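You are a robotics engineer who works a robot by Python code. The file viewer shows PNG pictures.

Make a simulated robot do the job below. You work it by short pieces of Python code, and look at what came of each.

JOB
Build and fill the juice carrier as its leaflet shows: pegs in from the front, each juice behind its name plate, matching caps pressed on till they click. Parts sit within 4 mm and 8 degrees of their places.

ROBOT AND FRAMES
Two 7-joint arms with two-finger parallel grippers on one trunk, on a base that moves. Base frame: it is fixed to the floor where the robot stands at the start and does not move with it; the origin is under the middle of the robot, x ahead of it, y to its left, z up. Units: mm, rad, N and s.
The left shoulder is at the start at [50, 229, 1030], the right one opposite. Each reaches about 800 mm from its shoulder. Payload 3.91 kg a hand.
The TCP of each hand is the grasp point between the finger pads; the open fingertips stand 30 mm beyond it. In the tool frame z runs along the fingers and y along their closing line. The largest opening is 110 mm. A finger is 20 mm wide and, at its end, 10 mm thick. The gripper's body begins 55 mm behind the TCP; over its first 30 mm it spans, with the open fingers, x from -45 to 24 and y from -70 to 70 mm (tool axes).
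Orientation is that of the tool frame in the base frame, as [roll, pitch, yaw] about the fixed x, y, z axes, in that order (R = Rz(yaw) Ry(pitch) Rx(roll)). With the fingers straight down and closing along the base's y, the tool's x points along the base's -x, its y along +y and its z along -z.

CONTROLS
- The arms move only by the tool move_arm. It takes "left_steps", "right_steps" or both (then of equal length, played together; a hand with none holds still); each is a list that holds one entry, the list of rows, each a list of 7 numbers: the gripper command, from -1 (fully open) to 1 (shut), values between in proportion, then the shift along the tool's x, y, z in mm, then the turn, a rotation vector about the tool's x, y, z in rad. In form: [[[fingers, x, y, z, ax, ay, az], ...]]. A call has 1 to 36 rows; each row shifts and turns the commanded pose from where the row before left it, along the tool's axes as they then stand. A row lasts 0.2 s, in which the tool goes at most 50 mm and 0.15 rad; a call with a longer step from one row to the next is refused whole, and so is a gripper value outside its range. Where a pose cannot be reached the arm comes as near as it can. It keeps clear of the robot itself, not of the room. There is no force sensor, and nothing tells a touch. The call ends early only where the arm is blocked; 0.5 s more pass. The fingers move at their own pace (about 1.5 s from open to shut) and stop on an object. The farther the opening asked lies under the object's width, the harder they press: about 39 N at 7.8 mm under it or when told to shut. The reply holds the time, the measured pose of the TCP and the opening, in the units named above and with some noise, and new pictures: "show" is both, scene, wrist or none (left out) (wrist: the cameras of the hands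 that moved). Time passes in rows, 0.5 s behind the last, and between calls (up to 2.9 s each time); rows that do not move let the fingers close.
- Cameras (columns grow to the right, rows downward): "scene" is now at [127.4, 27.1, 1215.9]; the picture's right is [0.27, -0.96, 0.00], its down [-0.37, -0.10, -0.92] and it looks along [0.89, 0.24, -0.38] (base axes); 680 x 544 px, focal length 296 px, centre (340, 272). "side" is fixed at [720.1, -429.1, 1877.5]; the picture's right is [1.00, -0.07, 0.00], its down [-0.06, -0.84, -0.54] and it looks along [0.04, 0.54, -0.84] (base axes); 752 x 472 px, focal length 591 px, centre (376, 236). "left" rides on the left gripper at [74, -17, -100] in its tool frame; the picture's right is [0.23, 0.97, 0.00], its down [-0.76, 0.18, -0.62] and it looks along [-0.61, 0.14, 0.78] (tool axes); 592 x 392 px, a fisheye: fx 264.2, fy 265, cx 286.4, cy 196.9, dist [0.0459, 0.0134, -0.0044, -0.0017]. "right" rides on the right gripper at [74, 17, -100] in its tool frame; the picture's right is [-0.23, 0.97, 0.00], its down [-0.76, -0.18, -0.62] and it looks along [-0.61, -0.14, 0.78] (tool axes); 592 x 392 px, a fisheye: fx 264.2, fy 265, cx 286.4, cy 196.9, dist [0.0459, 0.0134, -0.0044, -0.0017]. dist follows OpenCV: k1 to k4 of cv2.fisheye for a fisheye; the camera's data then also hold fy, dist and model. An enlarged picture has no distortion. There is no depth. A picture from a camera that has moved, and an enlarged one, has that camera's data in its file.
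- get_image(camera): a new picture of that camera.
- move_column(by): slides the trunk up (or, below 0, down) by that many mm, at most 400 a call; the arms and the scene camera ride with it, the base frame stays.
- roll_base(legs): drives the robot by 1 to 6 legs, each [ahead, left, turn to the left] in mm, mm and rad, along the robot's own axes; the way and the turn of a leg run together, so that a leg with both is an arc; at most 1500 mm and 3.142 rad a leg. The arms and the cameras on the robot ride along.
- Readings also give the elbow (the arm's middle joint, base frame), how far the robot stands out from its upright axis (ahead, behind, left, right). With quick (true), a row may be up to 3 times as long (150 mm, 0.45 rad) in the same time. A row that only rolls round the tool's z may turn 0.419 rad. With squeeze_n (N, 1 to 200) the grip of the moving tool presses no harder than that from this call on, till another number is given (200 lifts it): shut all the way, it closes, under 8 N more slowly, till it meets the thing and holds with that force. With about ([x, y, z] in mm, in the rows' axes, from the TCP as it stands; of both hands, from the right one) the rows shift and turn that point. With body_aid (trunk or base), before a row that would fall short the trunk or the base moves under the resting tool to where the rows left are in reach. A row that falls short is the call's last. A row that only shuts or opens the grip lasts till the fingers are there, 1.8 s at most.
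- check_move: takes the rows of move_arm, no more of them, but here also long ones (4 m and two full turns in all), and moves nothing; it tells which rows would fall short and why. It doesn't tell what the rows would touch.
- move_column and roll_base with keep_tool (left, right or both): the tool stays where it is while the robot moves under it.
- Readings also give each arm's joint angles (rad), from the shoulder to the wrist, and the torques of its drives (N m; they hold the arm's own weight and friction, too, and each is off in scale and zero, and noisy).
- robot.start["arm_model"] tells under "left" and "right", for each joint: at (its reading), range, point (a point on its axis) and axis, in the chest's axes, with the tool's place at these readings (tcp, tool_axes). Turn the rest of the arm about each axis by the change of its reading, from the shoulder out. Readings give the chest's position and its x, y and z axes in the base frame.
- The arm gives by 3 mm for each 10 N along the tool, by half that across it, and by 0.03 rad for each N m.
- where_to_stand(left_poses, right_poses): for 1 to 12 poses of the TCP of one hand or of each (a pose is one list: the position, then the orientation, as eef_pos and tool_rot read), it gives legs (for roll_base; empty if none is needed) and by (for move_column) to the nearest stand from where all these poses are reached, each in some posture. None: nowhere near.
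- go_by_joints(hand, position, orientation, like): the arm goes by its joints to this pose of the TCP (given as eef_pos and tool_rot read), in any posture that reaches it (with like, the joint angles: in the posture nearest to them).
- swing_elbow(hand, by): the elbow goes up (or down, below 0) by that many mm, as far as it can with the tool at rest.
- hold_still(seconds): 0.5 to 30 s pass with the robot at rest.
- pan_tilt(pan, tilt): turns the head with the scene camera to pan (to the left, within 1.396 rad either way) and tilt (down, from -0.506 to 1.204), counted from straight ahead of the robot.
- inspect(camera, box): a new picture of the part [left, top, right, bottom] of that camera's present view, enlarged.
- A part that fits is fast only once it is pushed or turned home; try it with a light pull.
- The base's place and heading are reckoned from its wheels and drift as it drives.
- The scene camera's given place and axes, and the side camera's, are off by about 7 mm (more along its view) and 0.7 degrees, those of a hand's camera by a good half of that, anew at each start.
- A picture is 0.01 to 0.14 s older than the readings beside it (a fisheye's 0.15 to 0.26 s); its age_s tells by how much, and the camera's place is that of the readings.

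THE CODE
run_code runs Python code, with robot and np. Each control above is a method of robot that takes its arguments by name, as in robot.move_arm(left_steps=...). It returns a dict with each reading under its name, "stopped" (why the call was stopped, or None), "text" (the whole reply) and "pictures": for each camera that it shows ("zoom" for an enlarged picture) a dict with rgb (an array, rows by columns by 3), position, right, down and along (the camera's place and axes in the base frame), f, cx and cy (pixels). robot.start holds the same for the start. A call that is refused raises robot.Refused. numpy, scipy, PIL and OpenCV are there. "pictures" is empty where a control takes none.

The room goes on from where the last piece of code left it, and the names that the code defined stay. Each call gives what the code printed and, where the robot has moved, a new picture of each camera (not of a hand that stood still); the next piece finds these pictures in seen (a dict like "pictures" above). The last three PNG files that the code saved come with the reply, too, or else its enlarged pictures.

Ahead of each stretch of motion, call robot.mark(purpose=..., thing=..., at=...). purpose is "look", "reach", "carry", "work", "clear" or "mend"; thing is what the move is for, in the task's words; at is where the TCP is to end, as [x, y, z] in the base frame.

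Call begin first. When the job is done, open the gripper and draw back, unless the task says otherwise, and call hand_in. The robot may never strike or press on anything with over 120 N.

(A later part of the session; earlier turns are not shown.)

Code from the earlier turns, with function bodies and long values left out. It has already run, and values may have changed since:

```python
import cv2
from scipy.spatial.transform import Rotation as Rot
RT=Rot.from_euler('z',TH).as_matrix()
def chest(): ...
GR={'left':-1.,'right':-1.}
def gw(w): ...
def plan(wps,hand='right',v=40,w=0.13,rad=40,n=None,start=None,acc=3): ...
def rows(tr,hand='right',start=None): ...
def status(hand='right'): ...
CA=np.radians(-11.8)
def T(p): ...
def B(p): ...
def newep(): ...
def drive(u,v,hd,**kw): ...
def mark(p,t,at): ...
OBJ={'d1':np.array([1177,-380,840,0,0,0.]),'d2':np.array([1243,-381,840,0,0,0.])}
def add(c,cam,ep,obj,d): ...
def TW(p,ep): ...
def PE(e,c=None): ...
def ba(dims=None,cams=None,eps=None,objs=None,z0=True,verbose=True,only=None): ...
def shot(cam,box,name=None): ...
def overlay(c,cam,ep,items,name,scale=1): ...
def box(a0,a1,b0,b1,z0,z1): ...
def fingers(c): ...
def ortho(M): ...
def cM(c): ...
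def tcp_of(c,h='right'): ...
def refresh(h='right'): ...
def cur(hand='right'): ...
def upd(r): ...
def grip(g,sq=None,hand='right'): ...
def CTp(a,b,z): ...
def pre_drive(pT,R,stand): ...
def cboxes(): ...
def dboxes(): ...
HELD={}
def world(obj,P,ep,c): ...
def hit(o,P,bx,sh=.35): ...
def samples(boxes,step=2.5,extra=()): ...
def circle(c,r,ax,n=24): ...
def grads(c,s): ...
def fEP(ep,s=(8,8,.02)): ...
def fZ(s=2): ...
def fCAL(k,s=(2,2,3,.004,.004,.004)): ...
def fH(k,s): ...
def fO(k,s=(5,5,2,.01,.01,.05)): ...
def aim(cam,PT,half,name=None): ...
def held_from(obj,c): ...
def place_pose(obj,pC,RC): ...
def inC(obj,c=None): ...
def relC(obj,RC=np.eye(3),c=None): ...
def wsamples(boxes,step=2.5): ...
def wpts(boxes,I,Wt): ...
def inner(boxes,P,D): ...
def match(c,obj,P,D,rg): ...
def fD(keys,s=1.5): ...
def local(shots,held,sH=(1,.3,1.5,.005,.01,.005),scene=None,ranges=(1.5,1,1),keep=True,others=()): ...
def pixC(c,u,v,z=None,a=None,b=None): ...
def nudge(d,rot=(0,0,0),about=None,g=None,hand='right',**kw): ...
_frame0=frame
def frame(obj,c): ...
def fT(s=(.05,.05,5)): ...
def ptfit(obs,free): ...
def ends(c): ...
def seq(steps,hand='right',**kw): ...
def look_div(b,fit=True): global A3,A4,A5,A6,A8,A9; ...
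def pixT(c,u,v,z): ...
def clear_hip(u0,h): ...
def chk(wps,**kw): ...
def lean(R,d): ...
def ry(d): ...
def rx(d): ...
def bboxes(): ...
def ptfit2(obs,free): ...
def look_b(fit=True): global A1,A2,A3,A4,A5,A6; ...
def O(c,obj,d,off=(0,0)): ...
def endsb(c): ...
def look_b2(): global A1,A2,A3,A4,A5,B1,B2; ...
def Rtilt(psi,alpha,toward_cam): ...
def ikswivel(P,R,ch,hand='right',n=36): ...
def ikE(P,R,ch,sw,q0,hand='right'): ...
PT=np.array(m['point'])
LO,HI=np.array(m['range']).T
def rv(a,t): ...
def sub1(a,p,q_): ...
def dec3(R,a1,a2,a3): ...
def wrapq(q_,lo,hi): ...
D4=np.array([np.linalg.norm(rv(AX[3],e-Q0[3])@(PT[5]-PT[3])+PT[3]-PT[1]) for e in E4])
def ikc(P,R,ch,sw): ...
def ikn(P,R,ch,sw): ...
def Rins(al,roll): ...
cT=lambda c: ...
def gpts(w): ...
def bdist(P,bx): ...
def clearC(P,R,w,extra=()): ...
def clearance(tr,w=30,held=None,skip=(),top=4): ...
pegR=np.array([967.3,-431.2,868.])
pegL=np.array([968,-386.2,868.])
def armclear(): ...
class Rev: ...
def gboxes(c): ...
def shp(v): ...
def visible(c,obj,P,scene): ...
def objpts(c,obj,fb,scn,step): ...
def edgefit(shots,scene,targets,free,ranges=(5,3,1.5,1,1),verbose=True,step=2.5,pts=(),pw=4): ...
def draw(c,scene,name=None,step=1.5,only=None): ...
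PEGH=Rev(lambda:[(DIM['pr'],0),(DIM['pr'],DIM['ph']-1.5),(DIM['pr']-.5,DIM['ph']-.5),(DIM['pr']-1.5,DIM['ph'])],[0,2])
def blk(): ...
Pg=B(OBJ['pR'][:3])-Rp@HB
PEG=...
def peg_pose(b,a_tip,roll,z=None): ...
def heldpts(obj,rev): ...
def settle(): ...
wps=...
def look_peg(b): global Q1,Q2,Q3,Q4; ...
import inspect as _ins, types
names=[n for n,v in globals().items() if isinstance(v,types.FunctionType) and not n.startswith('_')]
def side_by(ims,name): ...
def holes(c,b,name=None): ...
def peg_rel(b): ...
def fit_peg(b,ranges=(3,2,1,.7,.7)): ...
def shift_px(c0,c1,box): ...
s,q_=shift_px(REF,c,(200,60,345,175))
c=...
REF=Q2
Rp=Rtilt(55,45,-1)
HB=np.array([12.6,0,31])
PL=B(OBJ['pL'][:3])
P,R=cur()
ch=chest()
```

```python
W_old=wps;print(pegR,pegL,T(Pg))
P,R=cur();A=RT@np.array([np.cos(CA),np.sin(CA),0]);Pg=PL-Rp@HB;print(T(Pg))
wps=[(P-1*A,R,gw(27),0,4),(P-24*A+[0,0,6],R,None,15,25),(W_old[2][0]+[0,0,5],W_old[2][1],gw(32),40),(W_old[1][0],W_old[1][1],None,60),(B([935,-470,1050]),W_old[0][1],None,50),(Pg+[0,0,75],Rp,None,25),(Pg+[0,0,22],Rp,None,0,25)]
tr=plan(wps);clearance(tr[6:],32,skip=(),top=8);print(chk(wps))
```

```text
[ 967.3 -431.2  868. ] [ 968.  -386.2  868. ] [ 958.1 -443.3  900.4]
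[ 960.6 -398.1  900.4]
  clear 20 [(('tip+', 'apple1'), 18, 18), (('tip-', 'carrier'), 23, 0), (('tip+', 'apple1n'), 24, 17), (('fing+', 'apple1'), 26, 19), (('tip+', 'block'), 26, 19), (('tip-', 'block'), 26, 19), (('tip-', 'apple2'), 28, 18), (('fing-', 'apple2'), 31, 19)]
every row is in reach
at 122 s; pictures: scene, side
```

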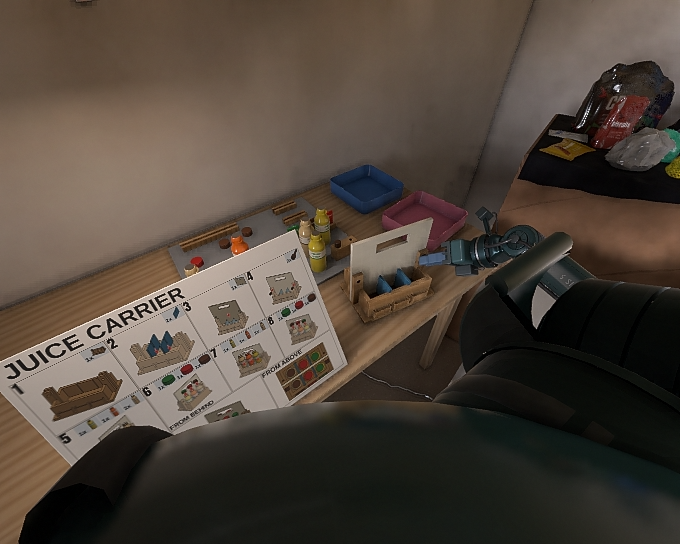

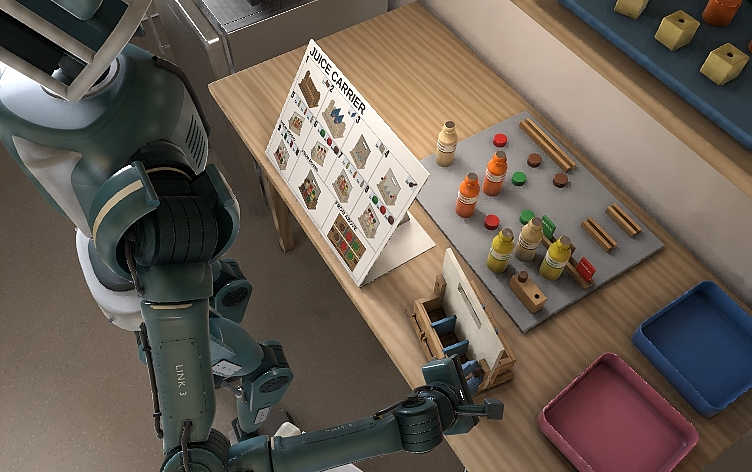

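```python
def go(wps,hand='right',sq=None,check=True,pre=None,post=None,**kw):
    if pre is not None: GR[hand]=pre
    tr=plan(wps,hand,**kw);rw=rows(tr,hand)
    if pre is not None: rw=[[float(pre),0,0,0,0,0,0]]+rw
    if post is not None: rw=rw+[[float(post),0,0,0,0,0,0]]
    for i in range(0,len(rw),36):
        a={hand+'_steps':[rw[i:i+36]]}
        if check:
            c=robot.check_move(**a)['text']
            if 'every row is in reach' not in c: print('NOT MOVED:',c);return None
        if sq: a['squeeze_n']=sq
        r=upd(robot.move_arm(**a));GR[hand]=rw[i:i+36][-1][0]
        if r['stopped']: print(r['text']);break
    status(hand);print('  rows',len(rw),'miss',np.round(RT.T@(cur(hand)[0]-tr[-1][0]),1),'rot',np.round(np.degrees(RT.T@Rot.from_matrix(cur(hand)[1]@tr[-1][1].T).as_rotvec()),2));return r
mark('clear','right peg',T(P-24*A))
go([(P-26*A+[0,0,6],R,None,15,20)],pre=gw(28))
cR=aim('scene',CTp(-20,-88,908),40,'a.png')
mark('reach','left peg',T(Pg))
wps=wps[2:-1];go(wps);armclear()
```

```text
right t 123.4 TCP [ 716.6 -493.   928.8] z-axis [ 0.746  0.215 -0.63 ] x-axis [ 0.642 -0.485  0.594] w 27.9 
  q [2.435, 2.361, -2.482, 1.822, -1.553, 0.836, -0.154] elbow [ 297.3 -427.8 1073.5] chest z 1244.5 
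  tq [-1.23, -7.44, 5.48, 5.35, 0.42, -0.58, -0.11] stopped None
  rows 4 miss [0.7 0.3 0.6] rot [ 0.01 -0.02 -0.12]
right t 128.3 TCP [ 959.7 -399.8  976.3] z-axis [ 0.402  0.583 -0.706] x-axis [-0.4   -0.582 -0.708] w 31.6 
  q [1.484, 0.97, -1.939, 0.976, -0.485, 0.941, 1.632] elbow [ 608.8 -464.7 1219.8] chest z 1244.0 
  tq [10.63, 0.67, 5.23, 0.08, 0.61, -0.17, -0.08] stopped None
  rows 22 miss [-0.8 -1.7  0.9] rot [ 0.03 -0.08  0.45]
  forearm [('board', 80), ('pink', 197)]  upper [('board', 213), ('shelf', 275)]
at 128 s; pictures: scene, right, side, a.png
```

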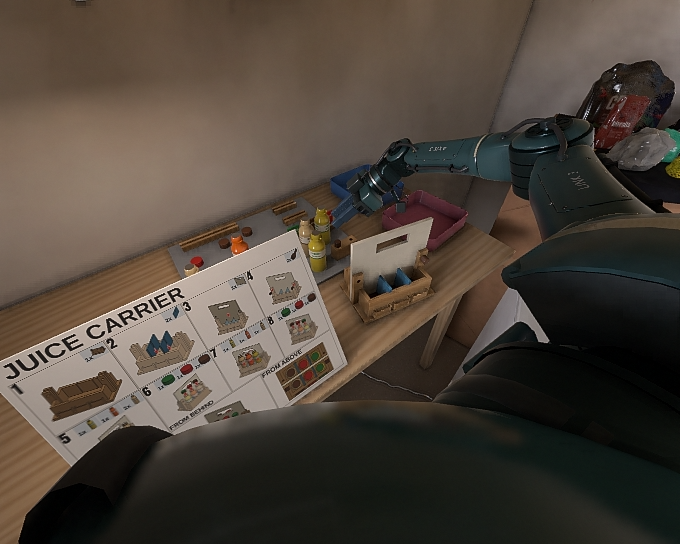

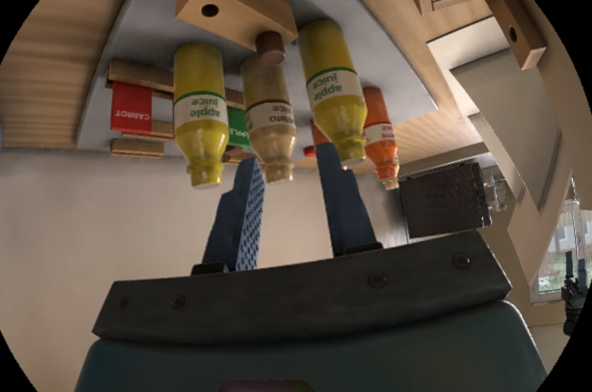

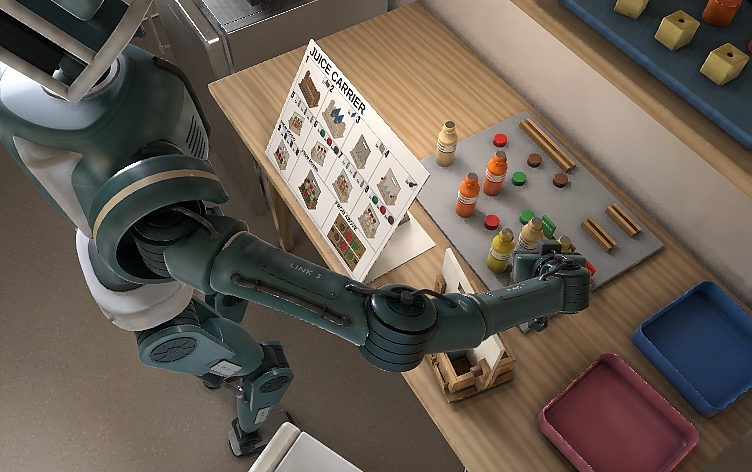

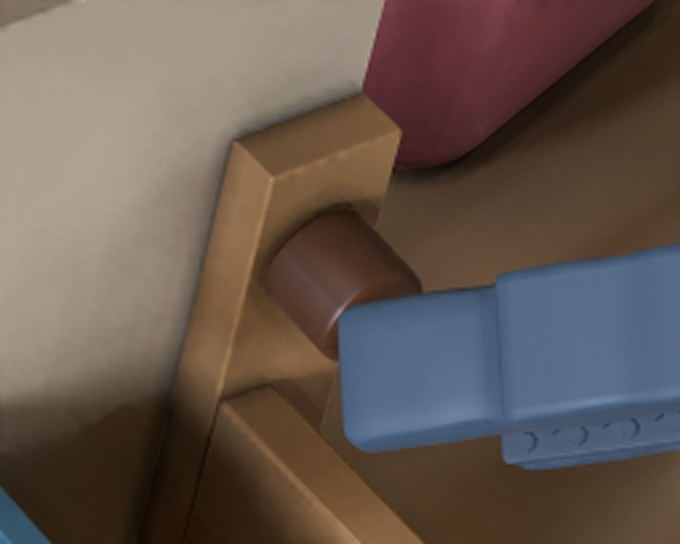

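```python
settle()
BV1=aim('right',[1047,-391,905],62,'a.png');BV2=aim('right',[967,-321,905],62,'b.png');BV3=aim('right',[1031,-331,905],62)
BV4=aim('right',[1089,-420,880],70,'c.png');BV0=shot('right',[90,0,420,210]);BVs=aim('scene',[1010,-340,890],110)
BVp=aim('right',[968,-395,870],45)
print(BV1['box'],BV2['box'])
```

```text
[np.float64(127.45831565784196), np.float64(56.42261044372698), np.float64(278.85475623698403), np.float64(207.81905102286908)] [np.float64(259.07592870419546), np.float64(30.805367832454877), np.float64(414.04078147553776), np.float64(185.77022060379716)]
at 129 s; pictures: scene, side, a.png, b.png, c.png
```

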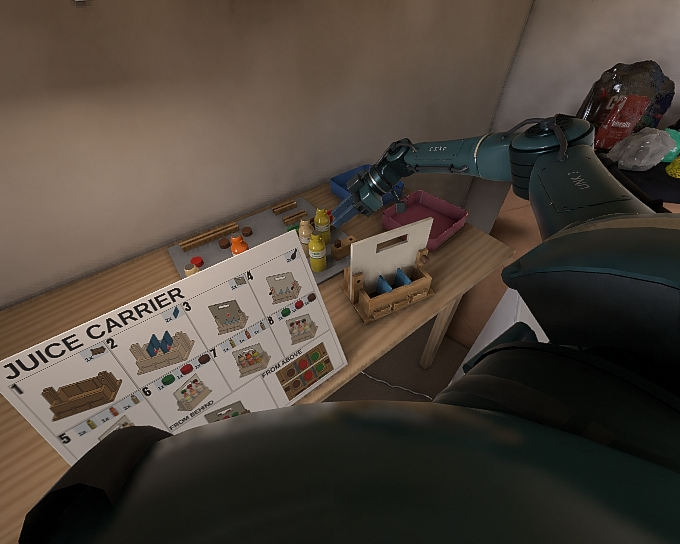

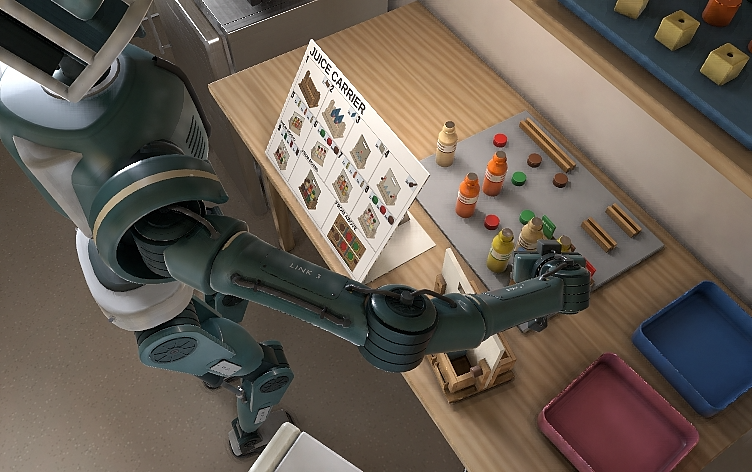

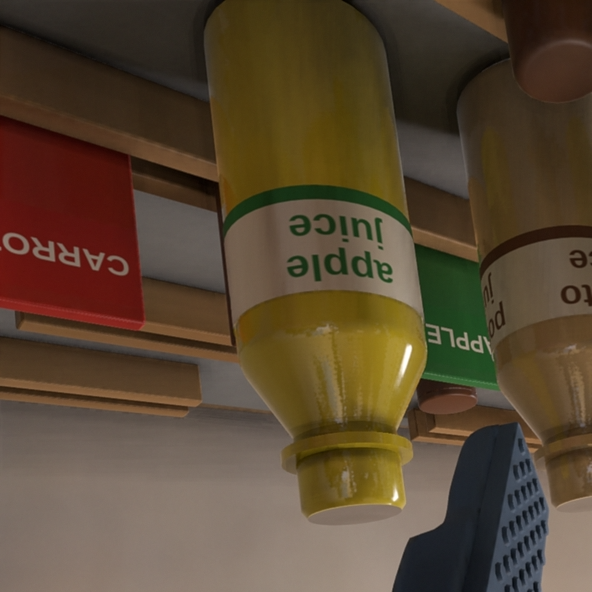

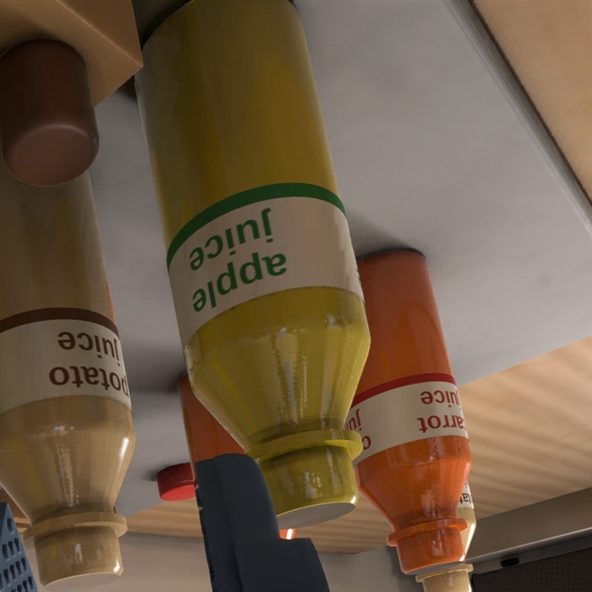

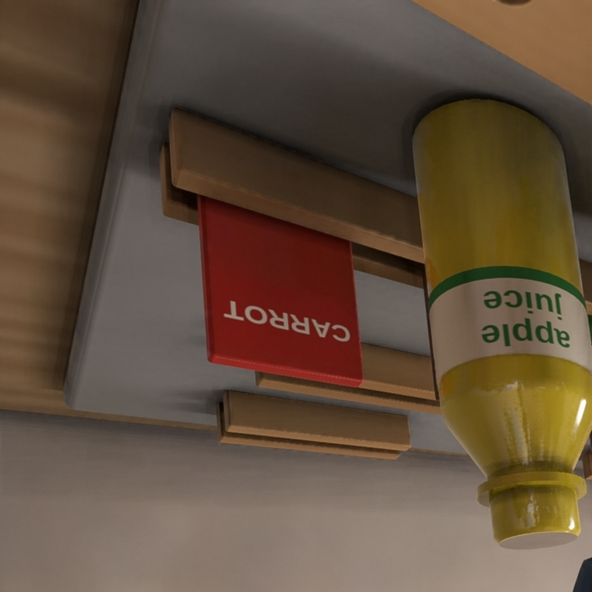

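```python
go([(Pg+[0,0,24],Rp,None,0,25)]);armclear();settle()
P1=aim('right',[968,-395,870],45);P2=aim('scene',[968,-400,875],60);P3_=shot('right',[100,0,470,300])
sp={'blk':blk,'pL':PEGH}
side_by([draw(P1,sp),draw(P2,sp),draw(BVp,sp)],'a.png')
```

```text
right t 129.9 TCP [ 961.7 -395.5  921.8] z-axis [ 0.406  0.579 -0.707] x-axis [-0.406 -0.579 -0.707] w 31.6 
  q [1.335, 0.897, -1.89, 0.859, -0.422, 0.913, 1.527] elbow [ 621.9 -451.5 1190. ] chest z 1244.0 
  tq [11.56, 1.8, 4.27, 0.06, 0.49, -0.19, -0.11] stopped None
  rows 4 miss [ 1.1  2.6 -2.7] rot [-0.    0.03 -0.04]
  forearm [('board', 35), ('pink', 148)]  upper [('board', 184), ('leaflet5', 266)]
at 130 s; pictures: scene, right, side, a.png
```

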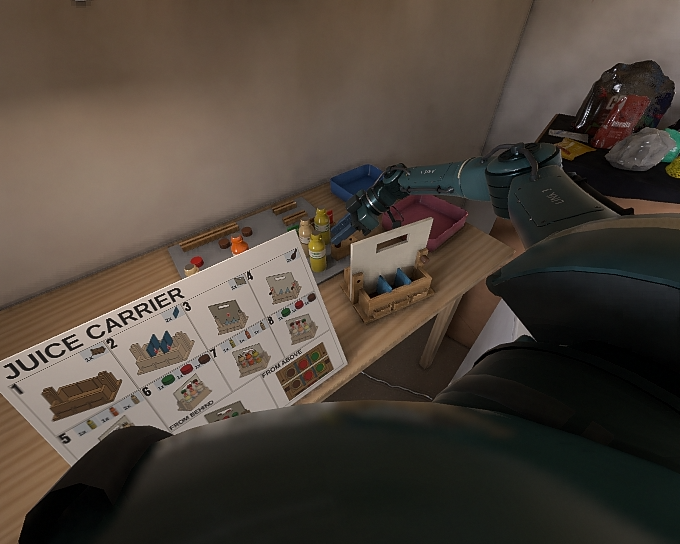

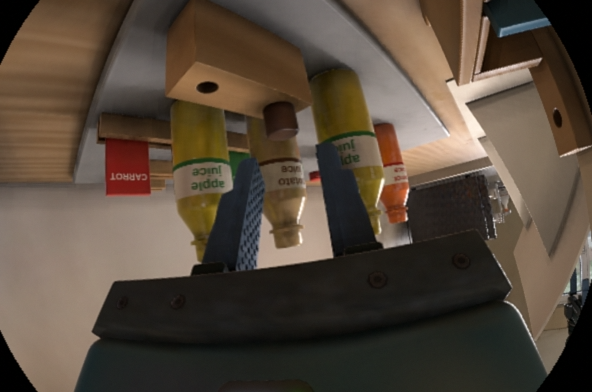

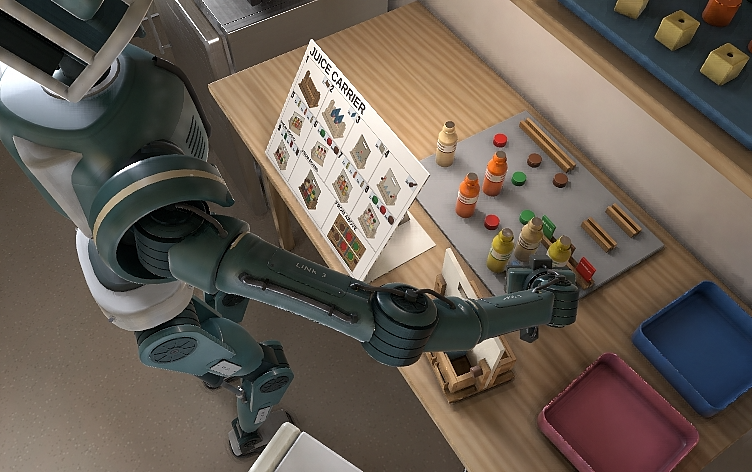

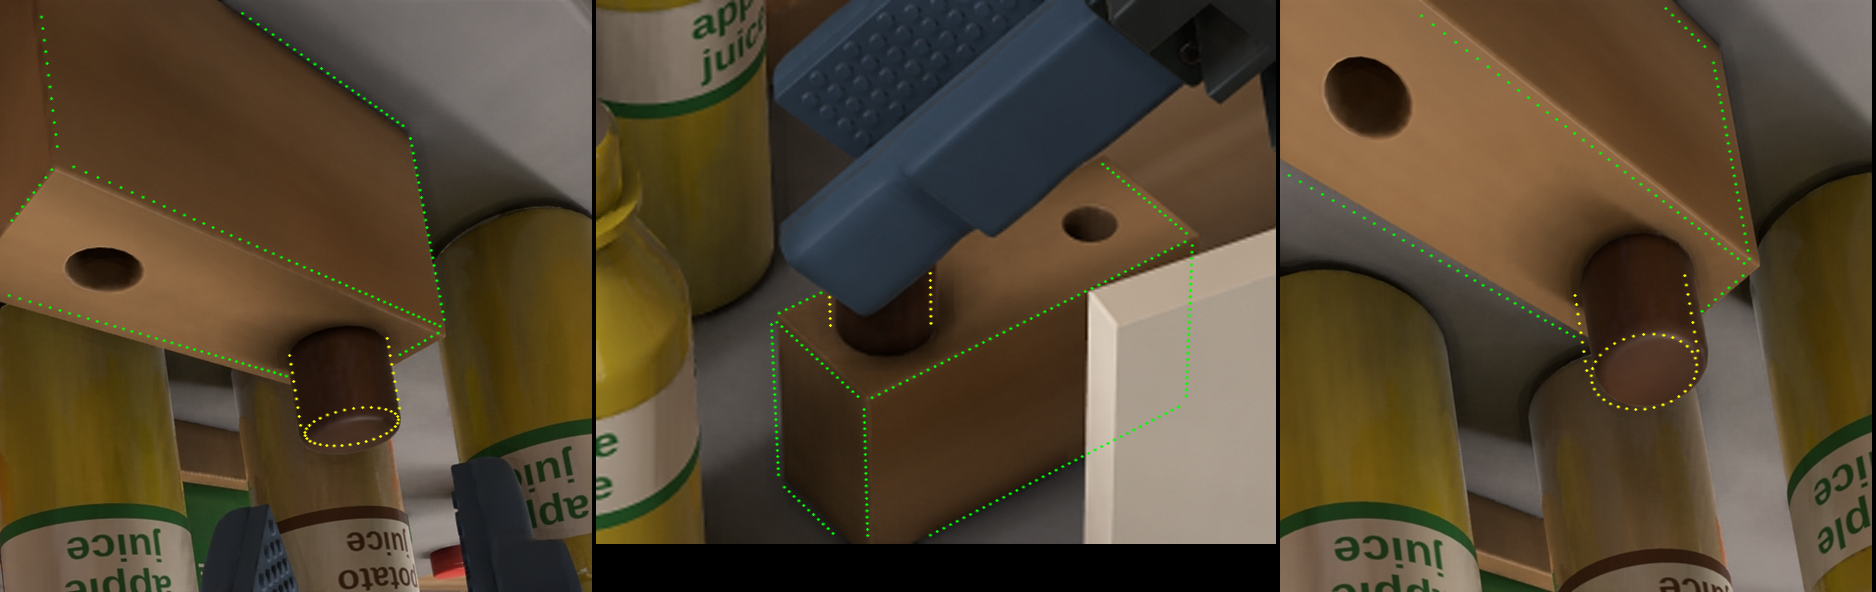

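```python
def fOs(keys,s=(3,3,3)):
    base={k:OBJ[k].copy() for k in keys};st=[np.zeros(3)]
    def se(v):
        st[0]=v
        for k in keys: OBJ[k]=base[k]+np.r_[v,0,0,0]
    return (lambda:st[0],se,s)
print(np.round(edgefit([P1,P3_],sp,['blk','pL'],[fOs(['blk','pL']),fO('pL',(.7,.7,.05,.001,.001,.001))],ranges=(2,1.2,.8)),2))
print(OBJ['pL'],held_from('pL',P1))
side_by([draw(P1,sp),draw(P3_,sp)],'a.png')
Pg=B(OBJ['pL'][:3])-Rp@HB;print(T(Pg),T(cur()[0]))
```

```text
[('right', 'blk', 239, 0.12), ('right', 'pL', 91, 0.21), ('right', 'blk', 370, 0.12), ('right', 'pL', 98, 0.18)]
[-1.01 -1.51  2.02  0.46  0.04  0.01 -0.    0.   -0.  ]
[ 968.497 -387.449  869.606   -0.       0.      -0.   ] [29.662  0.751 46.212  1.109 -2.136 -0.46 ]
[ 961.  -398.1  900.4] [ 962.5 -397.4  923.3]
at 130 s; pictures: a.png
```

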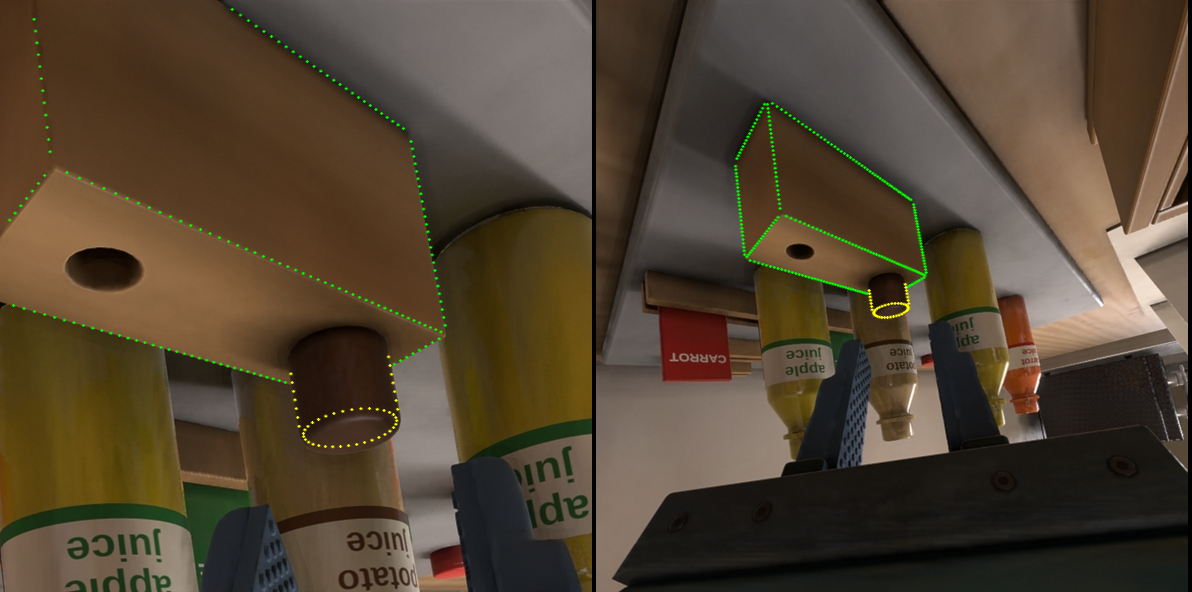

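```python
OBJ['pL']=np.array([968.036-1.01,-387.486-1.51,869.6+2.02,0,0,0])
print(np.round(edgefit([P1,P3_],sp,['pL'],[fO('pL',(.7,.7,.3,.001,.001,.001))],ranges=(1.2,.8)),2),OBJ['pL'])
side_by([draw(P1,sp)],'a.png')
Pg=B(OBJ['pL'][:3])-Rp@HB;print(T(Pg),T(cur()[0]))
go([(Pg,Rp,None,0,14)],post=1,sq=30);armclear();settle()
P4=aim('right',[968,-390,872],32,'b.png');P5=aim('scene',[968,-395,880],45,'c.png')
```

```text
[('right', 'pL', 123, 0.09), ('right', 'pL', 121, 0.24)]
[ 0.16  0.09  0.05 -0.   -0.   -0.  ] [ 967.189 -388.904  871.671   -0.      -0.      -0.   ]
[ 959.7 -399.6  902.5] [ 962.5 -397.4  923.3]
right t 132.3 TCP [ 958.1 -398.5  904.3] z-axis [ 0.411  0.574 -0.708] x-axis [-0.403 -0.582 -0.706] w 16.4 
  q [1.283, 0.885, -1.869, 0.827, -0.403, 0.901, 1.48] elbow [ 620.6 -447.  1179. ] chest z 1244.0 
  tq [11.47, 2.64, 3.9, 0.24, 0.47, -0.06, -0.16] stopped None
  rows 4 miss [-1.6  1.1  1.8] rot [-0.31 -0.32 -0.15]
  forearm [('board', 19), ('pink', 131)]  upper [('board', 178), ('washer', 257)]
at 133 s; pictures: scene, right, side, a.png, b.png, c.png
```

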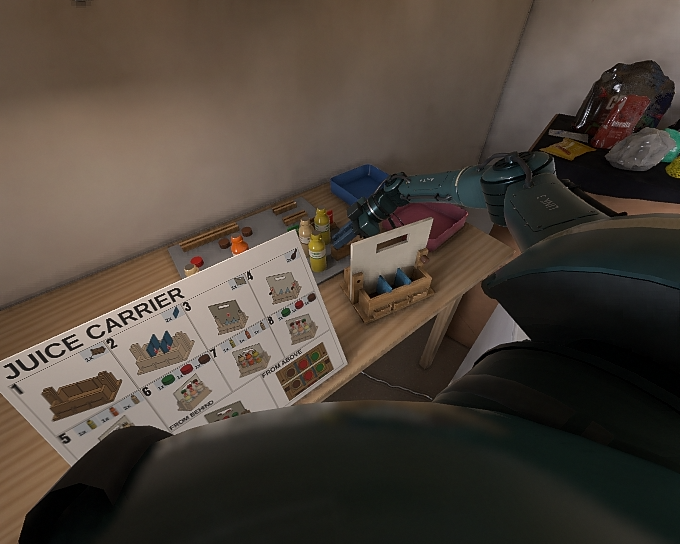

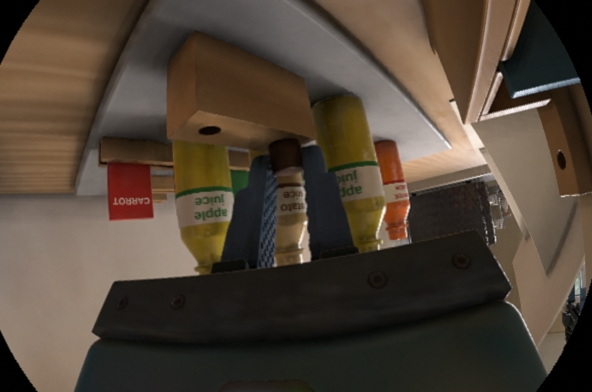

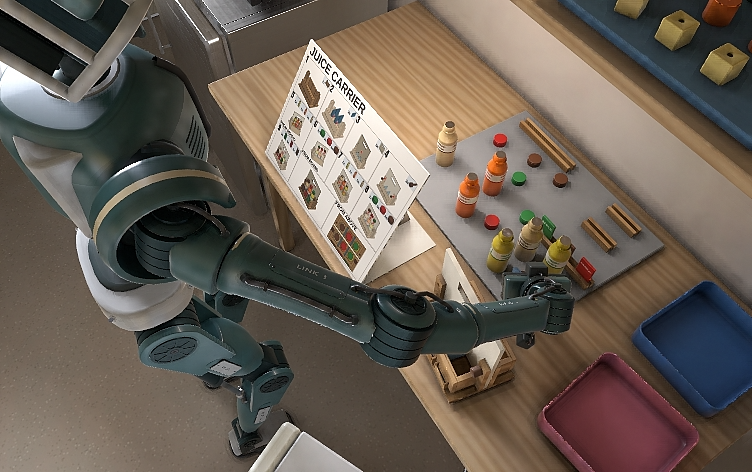

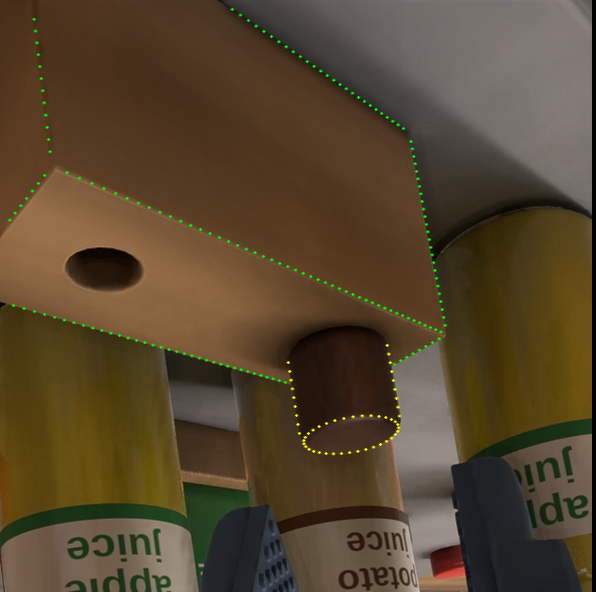

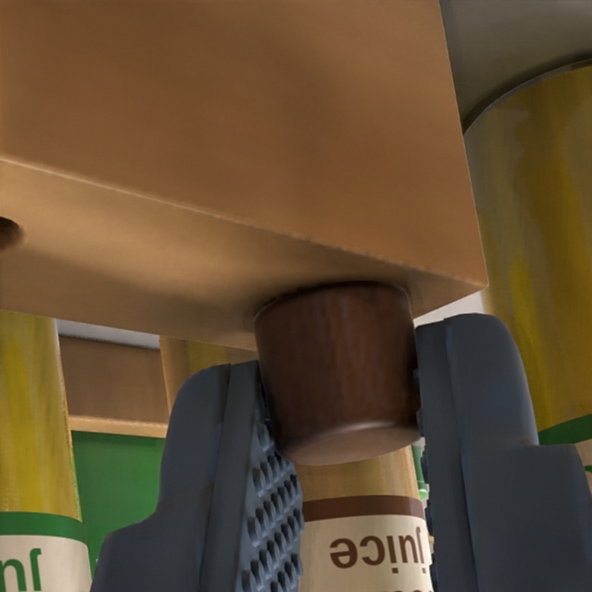

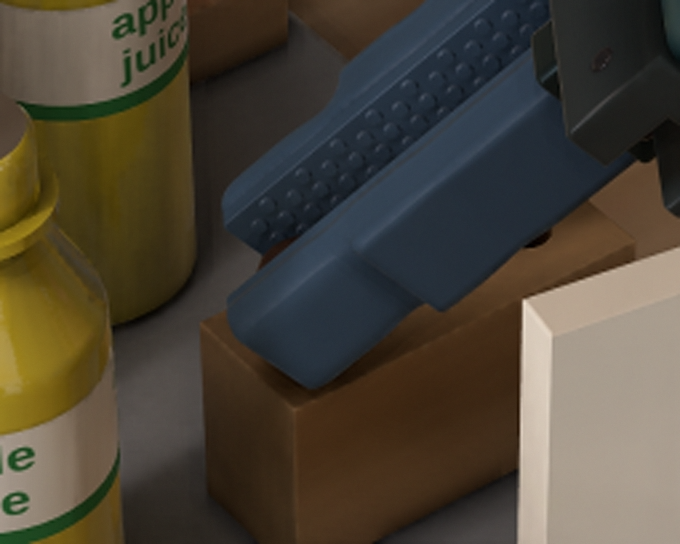

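```python
HELD['hp']=np.array([13,0,31.5,0,-2.345,0])
print(np.round(edgefit([P4],{'hp':PEGH},['hp'],[fH('hp',(2,.5,2,.01,.02,.01))],ranges=(2,1.2,.8)),3),HELD['hp'])
draw(P4,{'hp':PEGH},'a.png')
P,R=cur();Ph,Rh=peg_pose(87.9,-25,28)
from scipy.spatial.transform import Slerp
wps=[(P+[0,0,48],R,None,0,16),(P+[0,0,85],R,None,25),(B([915,-430,1090]),W_old[0][1],None,50),(B([790,-420,1110]),W_old[1][1],None,60),(B([715,-345,1015]),W_old[2][1],None,40),(Ph,Rh,None,0,25)]
tr=plan(wps);clearance(tr[5:],17,heldpts('hp',PEG),top=8);print(chk(wps),T(Ph))
```

```text
[('right', 'hp', 115, 0.14)]
[-0.686  0.128  1.014 -0.     0.004 -0.001] [12.314  0.128 32.514 -0.    -2.341 -0.001]
  clear 23 [(('held', 'carrier'), 4, 15), (('tip+', 'carrier'), 17, 22), (('tip-', 'carrier'), 30, 22), (('fing+', 'carrier'), 33, 22), (('fing-', 'carrier'), 46, 22), (('body', 'washer'), 48, 22), (('camera', 'carrier'), 58, 0), (('held', 'apple1'), 58, 0)]
right hand would fall short: row 27, 28 (row 27: joint 3, 5 at its end (1 is at the shoulder); short by 15.0 mm and 0.052 rad; another posture of the arm reaches the last pose; with body_aid the robot looks for a place from which the rows are in reach) [ 728.4 -315.6  921.1]
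at 133 s; pictures: scene, side, a.png
```

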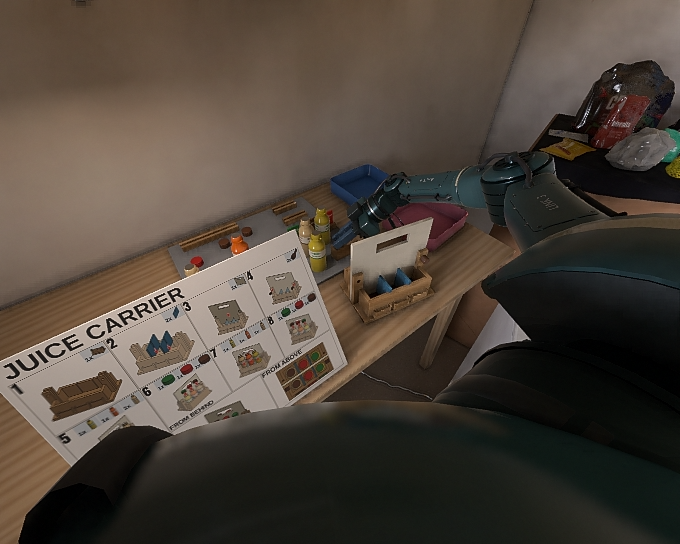

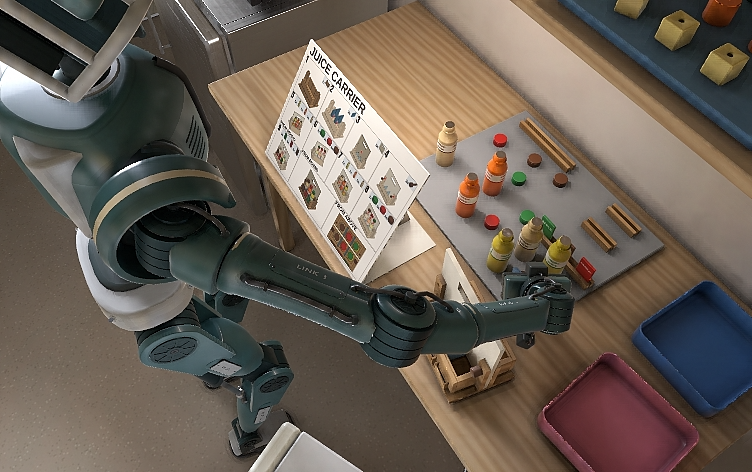

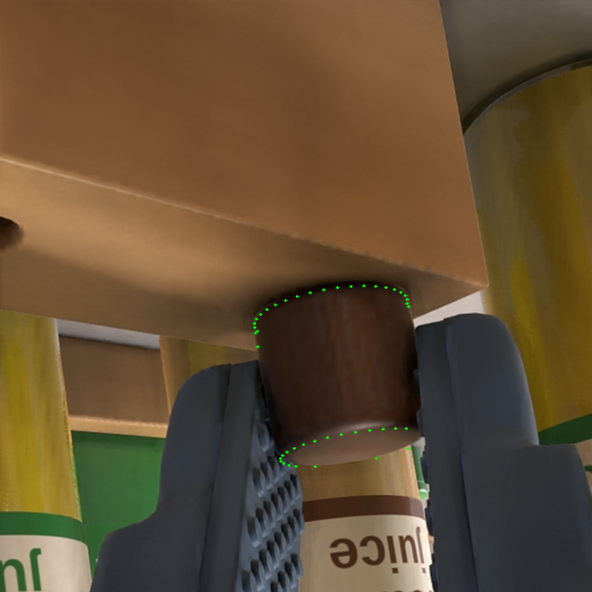

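```python
ch=chest()
for roll in (10,20,30,40,50,60):
    Ph,Rh=peg_pose(87.9,-25,roll)
    best=[]
    for sw in range(0,181,10):
        o=[x for x in ikc(Ph,Rh,ch,np.radians(sw)) if x[0][5]>=0]
        o2=[x for x in ikc(Ph+47*A,Rh,ch,np.radians(sw)) if x[0][5]>=0]
        for x,y in zip(o,o2): best.append((round(min(x[2],y[2]),2),sw,np.round(x[0],2),T(x[1])))
    best.sort(key=lambda x:-x[0]);print(roll,best[0])
    Rm=Slerp([0,1],Rot.from_matrix([W_old[1][1],Rh]))(.55).as_matrix()
    wps=[(P+[0,0,48],R,None,0,16),(P+[0,0,85],R,None,25),(B([915,-440,1095]),W_old[0][1],None,50),(B([780,-440,1120]),W_old[1][1],None,60),(B([695,-350,1025]),Rm,None,40),(Ph,Rh,None,0,25),(Ph+47*A,Rh,None,0,25)]
    print('   ',chk(wps)[:150])
```

```text
10 (0.11, 30, array([-0.49,  0.28,  0.25,  2.37, -2.76,  1.13,  0.25]), array([ 306.7, -291.5,  973. ]))
    right hand would fall short: row 25, 26 (row 25: joint 3, 5 at its end (1 is at the shoulder); short by 10.0 mm and 0.035 rad; another posture of the 
20 (0.18, 0, array([-0.28, -0.19,  0.58,  2.33, -2.57,  1.38, -0.25]), array([ 369.4, -157.1,  944.4]))
    right hand would fall short: row 25, 26 (row 25: joint 3, 5 at its end (1 is at the shoulder); short by 5.0 mm and 0.017 rad; another posture of the a
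30 (0.24, 10, array([-0.33, -0.07,  0.6 ,  2.27, -2.34,  1.33, -0.12]), array([ 350.6, -192.1,  945.1]))
    right hand would fall short: row 26, 28 (row 26: joint 3, 5 at its end (1 is at the shoulder); short by 26.0 mm and 0.07 rad; another posture of the a
40 (0.32, 10, array([-0.3 , -0.08,  0.67,  2.2 , -2.17,  1.37, -0.12]), array([ 358.3, -190.9,  943.1]))
    right hand would fall short: row 26, 27, 29 (row 26: joint 3, 5 at its end (1 is at the shoulder); short by 24.0 mm and 0.07 rad; another posture of t
50 (0.4, 20, array([-0.37,  0.03,  0.64,  2.11, -1.94,  1.26, -0.05]), array([ 335.7, -224. ,  949.6]))
    right hand would fall short: row 25, 26, 27, 28 (row 25: joint 3 at its end (1 is at the shoulder); short by 6.0 mm and 0.017 rad; another posture of 
60 (0.49, 30, array([-0.44,  0.14,  0.59,  2.02, -1.7 ,  1.14, -0.03]), array([ 316.2, -256.1,  960.4]))
    every row is in reach
at 133 s; pictures: scene, side
```

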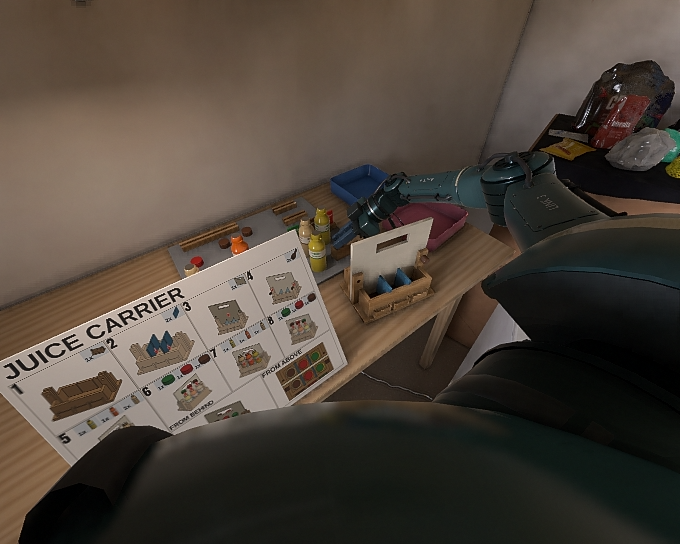

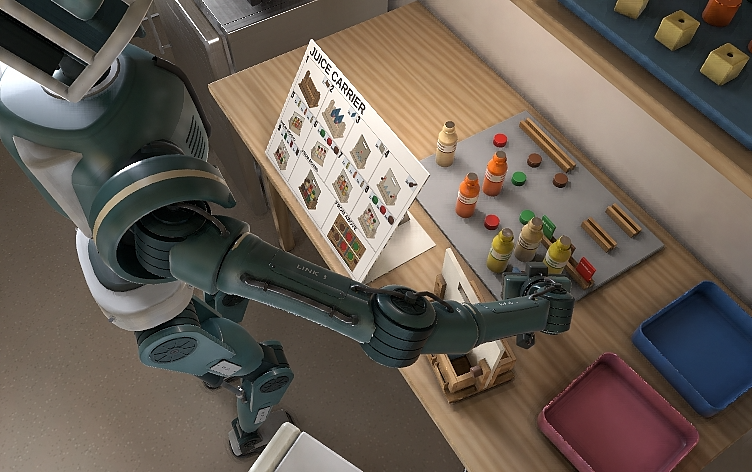

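```python
print('shoulder',T(ch[0]+ch[1]@PT[1]),D4[0],D4[-1])
for roll in (30,45,52,56,60):
    Ph,Rh=peg_pose(87.9,22.3,roll);print(roll,T(Ph),end='');clearance([(Ph,Rh,0)],28,top=6)
def pth(roll,mid):
    Ph,Rh=peg_pose(87.9,-25,roll);Rm=Slerp([0,1],Rot.from_matrix([W_old[1][1],Rh]))(.55).as_matrix()
    return [(P+[0,0,48],R,None,0,16),(P+[0,0,85],R,None,25),(B(mid[0]),W_old[0][1],None,50),(B(mid[1]),W_old[1][1],None,60),(B(mid[2]),Rm,None,40),(Ph,Rh,None,0,25),(Ph+47*A,Rh,None,0,25)]
for mid in [([915,-440,1095],[780,-440,1120],[695,-350,1025]),([935,-480,1030],[800,-590,1000],[670,-440,960]),([915,-380,1095],[790,-340,1120],[700,-320,1025]),([915,-400,1120],[780,-380,1180],[695,-330,1080])]:
    for roll in (20,30,40,48,55):
        print(mid[1],roll,chk(pth(roll,mid))[:110])
```

```text
shoulder [ 433.7 -208.2 1244. ] 610.1859714585366 172.85795777216035
30 [ 774.6 -325.7  920.9]  clear 1 [(('tip-', 'carrier'), 3, 0), (('tip+', 'carrier'), 3, 0), (('fing+', 'carrier'), 13, 0), (('fing-', 'carrier'), 17, 0), (('camera', 'carrier'), 39, 0), (('body', 'carrier'), 46, 0)]
45 [ 774.  -328.7  918.6]  clear 1 [(('tip+', 'carrier'), 1, 0), (('tip-', 'carrier'), 3, 0), (('fing+', 'carrier'), 8, 0), (('fing-', 'carrier'), 17, 0), (('body', 'carrier'), 27, 0), (('camera', 'carrier'), 38, 0)]
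52 [ 773.7 -329.9  917.2]  clear 1 [(('tip+', 'carrier'), 1, 0), (('tip-', 'carrier'), 3, 0), (('fing+', 'carrier'), 6, 0), (('fing-', 'carrier'), 17, 0), (('body', 'carrier'), 18, 0), (('body', 'washer'), 35, 0)]
56 [ 773.6 -330.5  916.4]  clear 1 [(('tip+', 'carrier'), 0, 0), (('tip-', 'carrier'), 3, 0), (('fing+', 'carrier'), 5, 0), (('body', 'carrier'), 13, 0), (('fing-', 'carrier'), 17, 0), (('body', 'washer'), 30, 0)]
60 [ 773.5 -331.   915.6]  clear 1 [(('tip+', 'carrier'), 2, 0), (('tip-', 'carrier'), 3, 0), (('fing+', 'carrier'), 4, 0), (('body', 'carrier'), 6, 0), (('fing-', 'carrier'), 17, 0), (('body', 'washer'), 24, 0)]
[780, -440, 1120] 20 right hand would fall short: row 25, 26 (row 25: joint 3, 5 at its end (1 is at the shoulder); short by 5.0 mm
[780, -440, 1120] 30 right hand would fall short: row 26, 28 (row 26: joint 3, 5 at its end (1 is at the shoulder); short by 26.0 m
[780, -440, 1120] 40 right hand would fall short: row 26, 27, 29 (row 26: joint 3, 5 at its end (1 is at the shoulder); short by 24
[780, -440, 1120] 48 right hand would fall short: row 25, 26, 27, 28 (row 25: joint 3 at its end (1 is at the shoulder); short by 6
[780, -440, 1120] 55 every row is in reach
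[800, -590, 1000] 20 every row is in reach
[800, -590, 1000] 30 every row is in reach
[800, -590, 1000] 40 every row is in reach
[800, -590, 1000] 48 every row is in reach
[800, -590, 1000] 55 every row is in reach
[790, -340, 1120] 20 right hand would fall short: row 21, 25 (row 21: joint 4 at its end (1 is at the shoulder); short by 10.0 mm a
[790, -340, 1120] 30 right hand would fall short: row 25, 26 (row 25: joint 3, 5 at its end (1 is at the shoulder); short by 25.0 m
[790, -340, 1120] 40 right hand would fall short: row 26, 27, 29 (row 26: joint 3, 5 at its end (1 is at the shoulder); short by 26
[790, -340, 1120] 48 right hand would fall short: row 25, 26, 27, 28 (row 25: joint 3 at its end (1 is at the shoulder); short by 6
[790, -340, 1120] 55 right hand would fall short: row 25, 26, 27, 28 (row 25: joint 3 at its end (1 is at the shoulder); short by 8
[780, -380, 1180] 20 right hand would fall short: row 22, 23 (row 22: joint 4 at its end (1 is at the shoulder); short by 26.0 mm a
[780, -380, 1180] 30 right hand would fall short: row 22, 23 (row 22: joint 4 at its end (1 is at the shoulder); short by 20.0 mm a
[780, -380, 1180] 40 right hand would fall short: row 22, 28, 29 (row 22: joint 4 at its end (1 is at the shoulder); short by 8.0 m
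[780, -380, 1180] 48 right hand would fall short: row 27, 28, 29, 31 (row 27: joint 3 at its end (1 is at the shoulder); short by 8
[780, -380, 1180] 55 every row is in reach
at 133 s; pictures: scene, side
```

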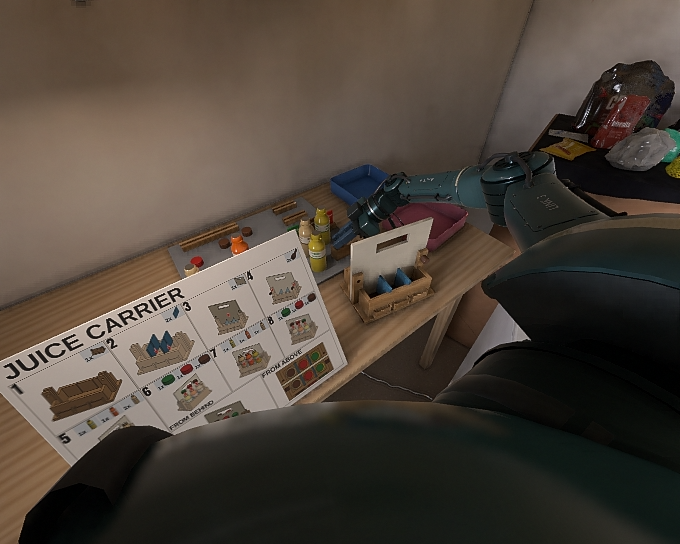

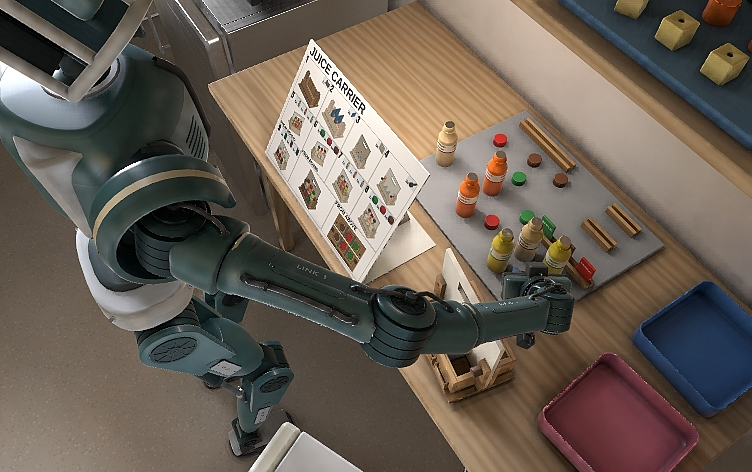

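```python
Ph,Rh=peg_pose(87.9,-25,28);S_=Slerp([0,1],Rot.from_matrix([W_old[1][1],Rh]))
for z1,m2,m3 in [(1000,[690,-540,985],[672,-380,965]),(1020,[690,-530,1000],[675,-380,975]),(1040,[700,-520,1010],[680,-380,985])]:
    wps=[(P+[0,0,48],R,None,0,16),(P+[0,0,85],R,None,25),(B([930,-500,1030]),W_old[0][1],None,50),(B([810,-605,z1]),W_old[1][1],None,60),(B(m2),S_(.45).as_matrix(),None,60),(B(m3),S_(.85).as_matrix(),None,40),(Ph,Rh,None,0,25)]
    tr=plan(wps);clearance(tr[5:-3],17,heldpts('hp',PEG),top=5);print(chk(wps+[(Ph+47*A,Rh,None,0,25)])[:150],len(tr))
```

```text
clear 22 [(('held', 'carrier'), 30, 16), (('tip-', 'carrier'), 42, 14), (('fing-', 'carrier'), 42, 14), (('tip+', 'carrier'), 46, 21), (('body', 'carrier'), 48, 13)]
every row is in reach 30
  clear 22 [(('held', 'carrier'), 29, 16), (('tip-', 'carrier'), 37, 14), (('fing-', 'carrier'), 37, 14), (('tip+', 'carrier'), 48, 21), (('tip-', 'apple2n'), 61, 0)]
every row is in reach 30
  clear 22 [(('held', 'carrier'), 20, 16), (('tip-', 'carrier'), 28, 14), (('fing-', 'carrier'), 30, 14), (('tip+', 'carrier'), 49, 21), (('fing+', 'carrier'), 60, 15)]
every row is in reach 30
at 133 s; pictures: scene, side
```

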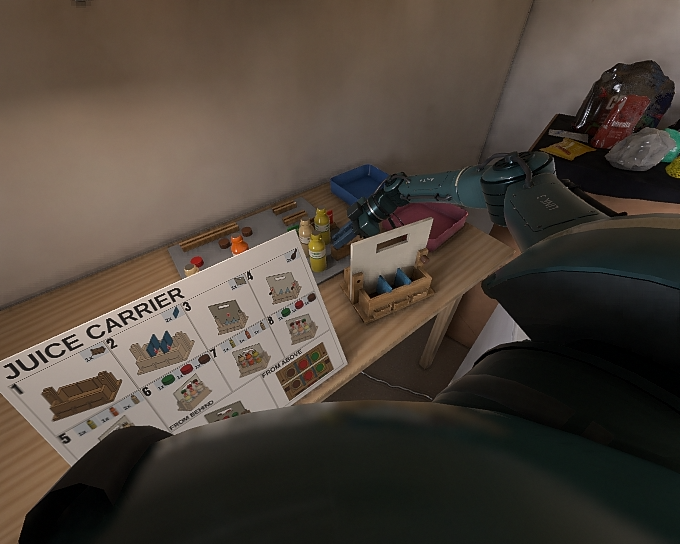

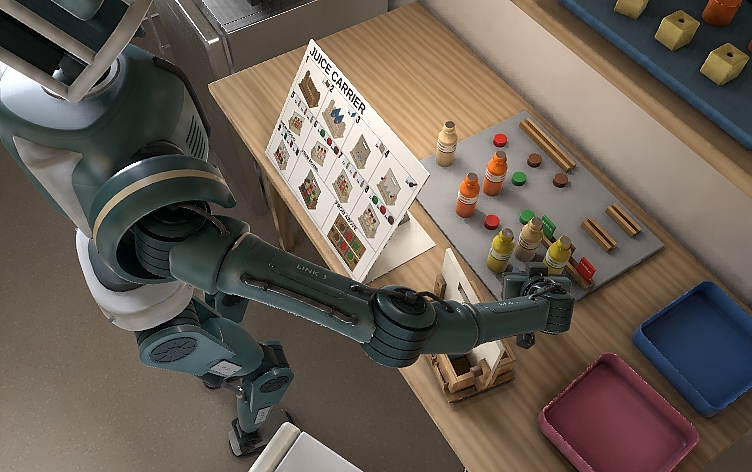

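```python
wps=[(P+[0,0,48],R,None,0,16),(P+[0,0,85],R,None,25),(B([930,-500,1030]),W_old[0][1],None,50),(B([810,-610,1020]),W_old[1][1],None,60),(B([684,-535,1000]),S_(.45).as_matrix(),None,60),(B([675,-380,975]),S_(.85).as_matrix(),None,40),(Ph,Rh,None,0,25)]
mark('carry','left peg',T(Ph+47*A))
go(wps);armclear();settle();look_peg(87.9)
side_by([holes(Q1,87.9),holes(Q2,87.9)],'a.png');side_by([Q1['rgb'],Q2['rgb']],'b.png');side_by([Q3['rgb'],Q4['rgb']],'c.png')
```

```text
right t 141.2 TCP [ 726.7 -315.1  919.7] z-axis [ 0.749  0.194 -0.633] x-axis [ 0.637 -0.471  0.61 ] w 16.3 
  q [-0.379, 1.609, -0.545, 2.285, -0.463, -0.499, -0.721] elbow [ 431.8 -518.9 1239. ] chest z 1243.4 
  tq [2.69, 8.26, 3.2, 3.85, -0.39, -0.13, -0.1] stopped None
  rows 30 miss [-1.6  0.5 -1.4] rot [0.52 0.07 0.12]
  forearm [('washer', 133), ('board', 176)]  upper [('washer', 317), ('board', 355)]
at 142 s; pictures: scene, right, side, a.png, b.png, c.png
```

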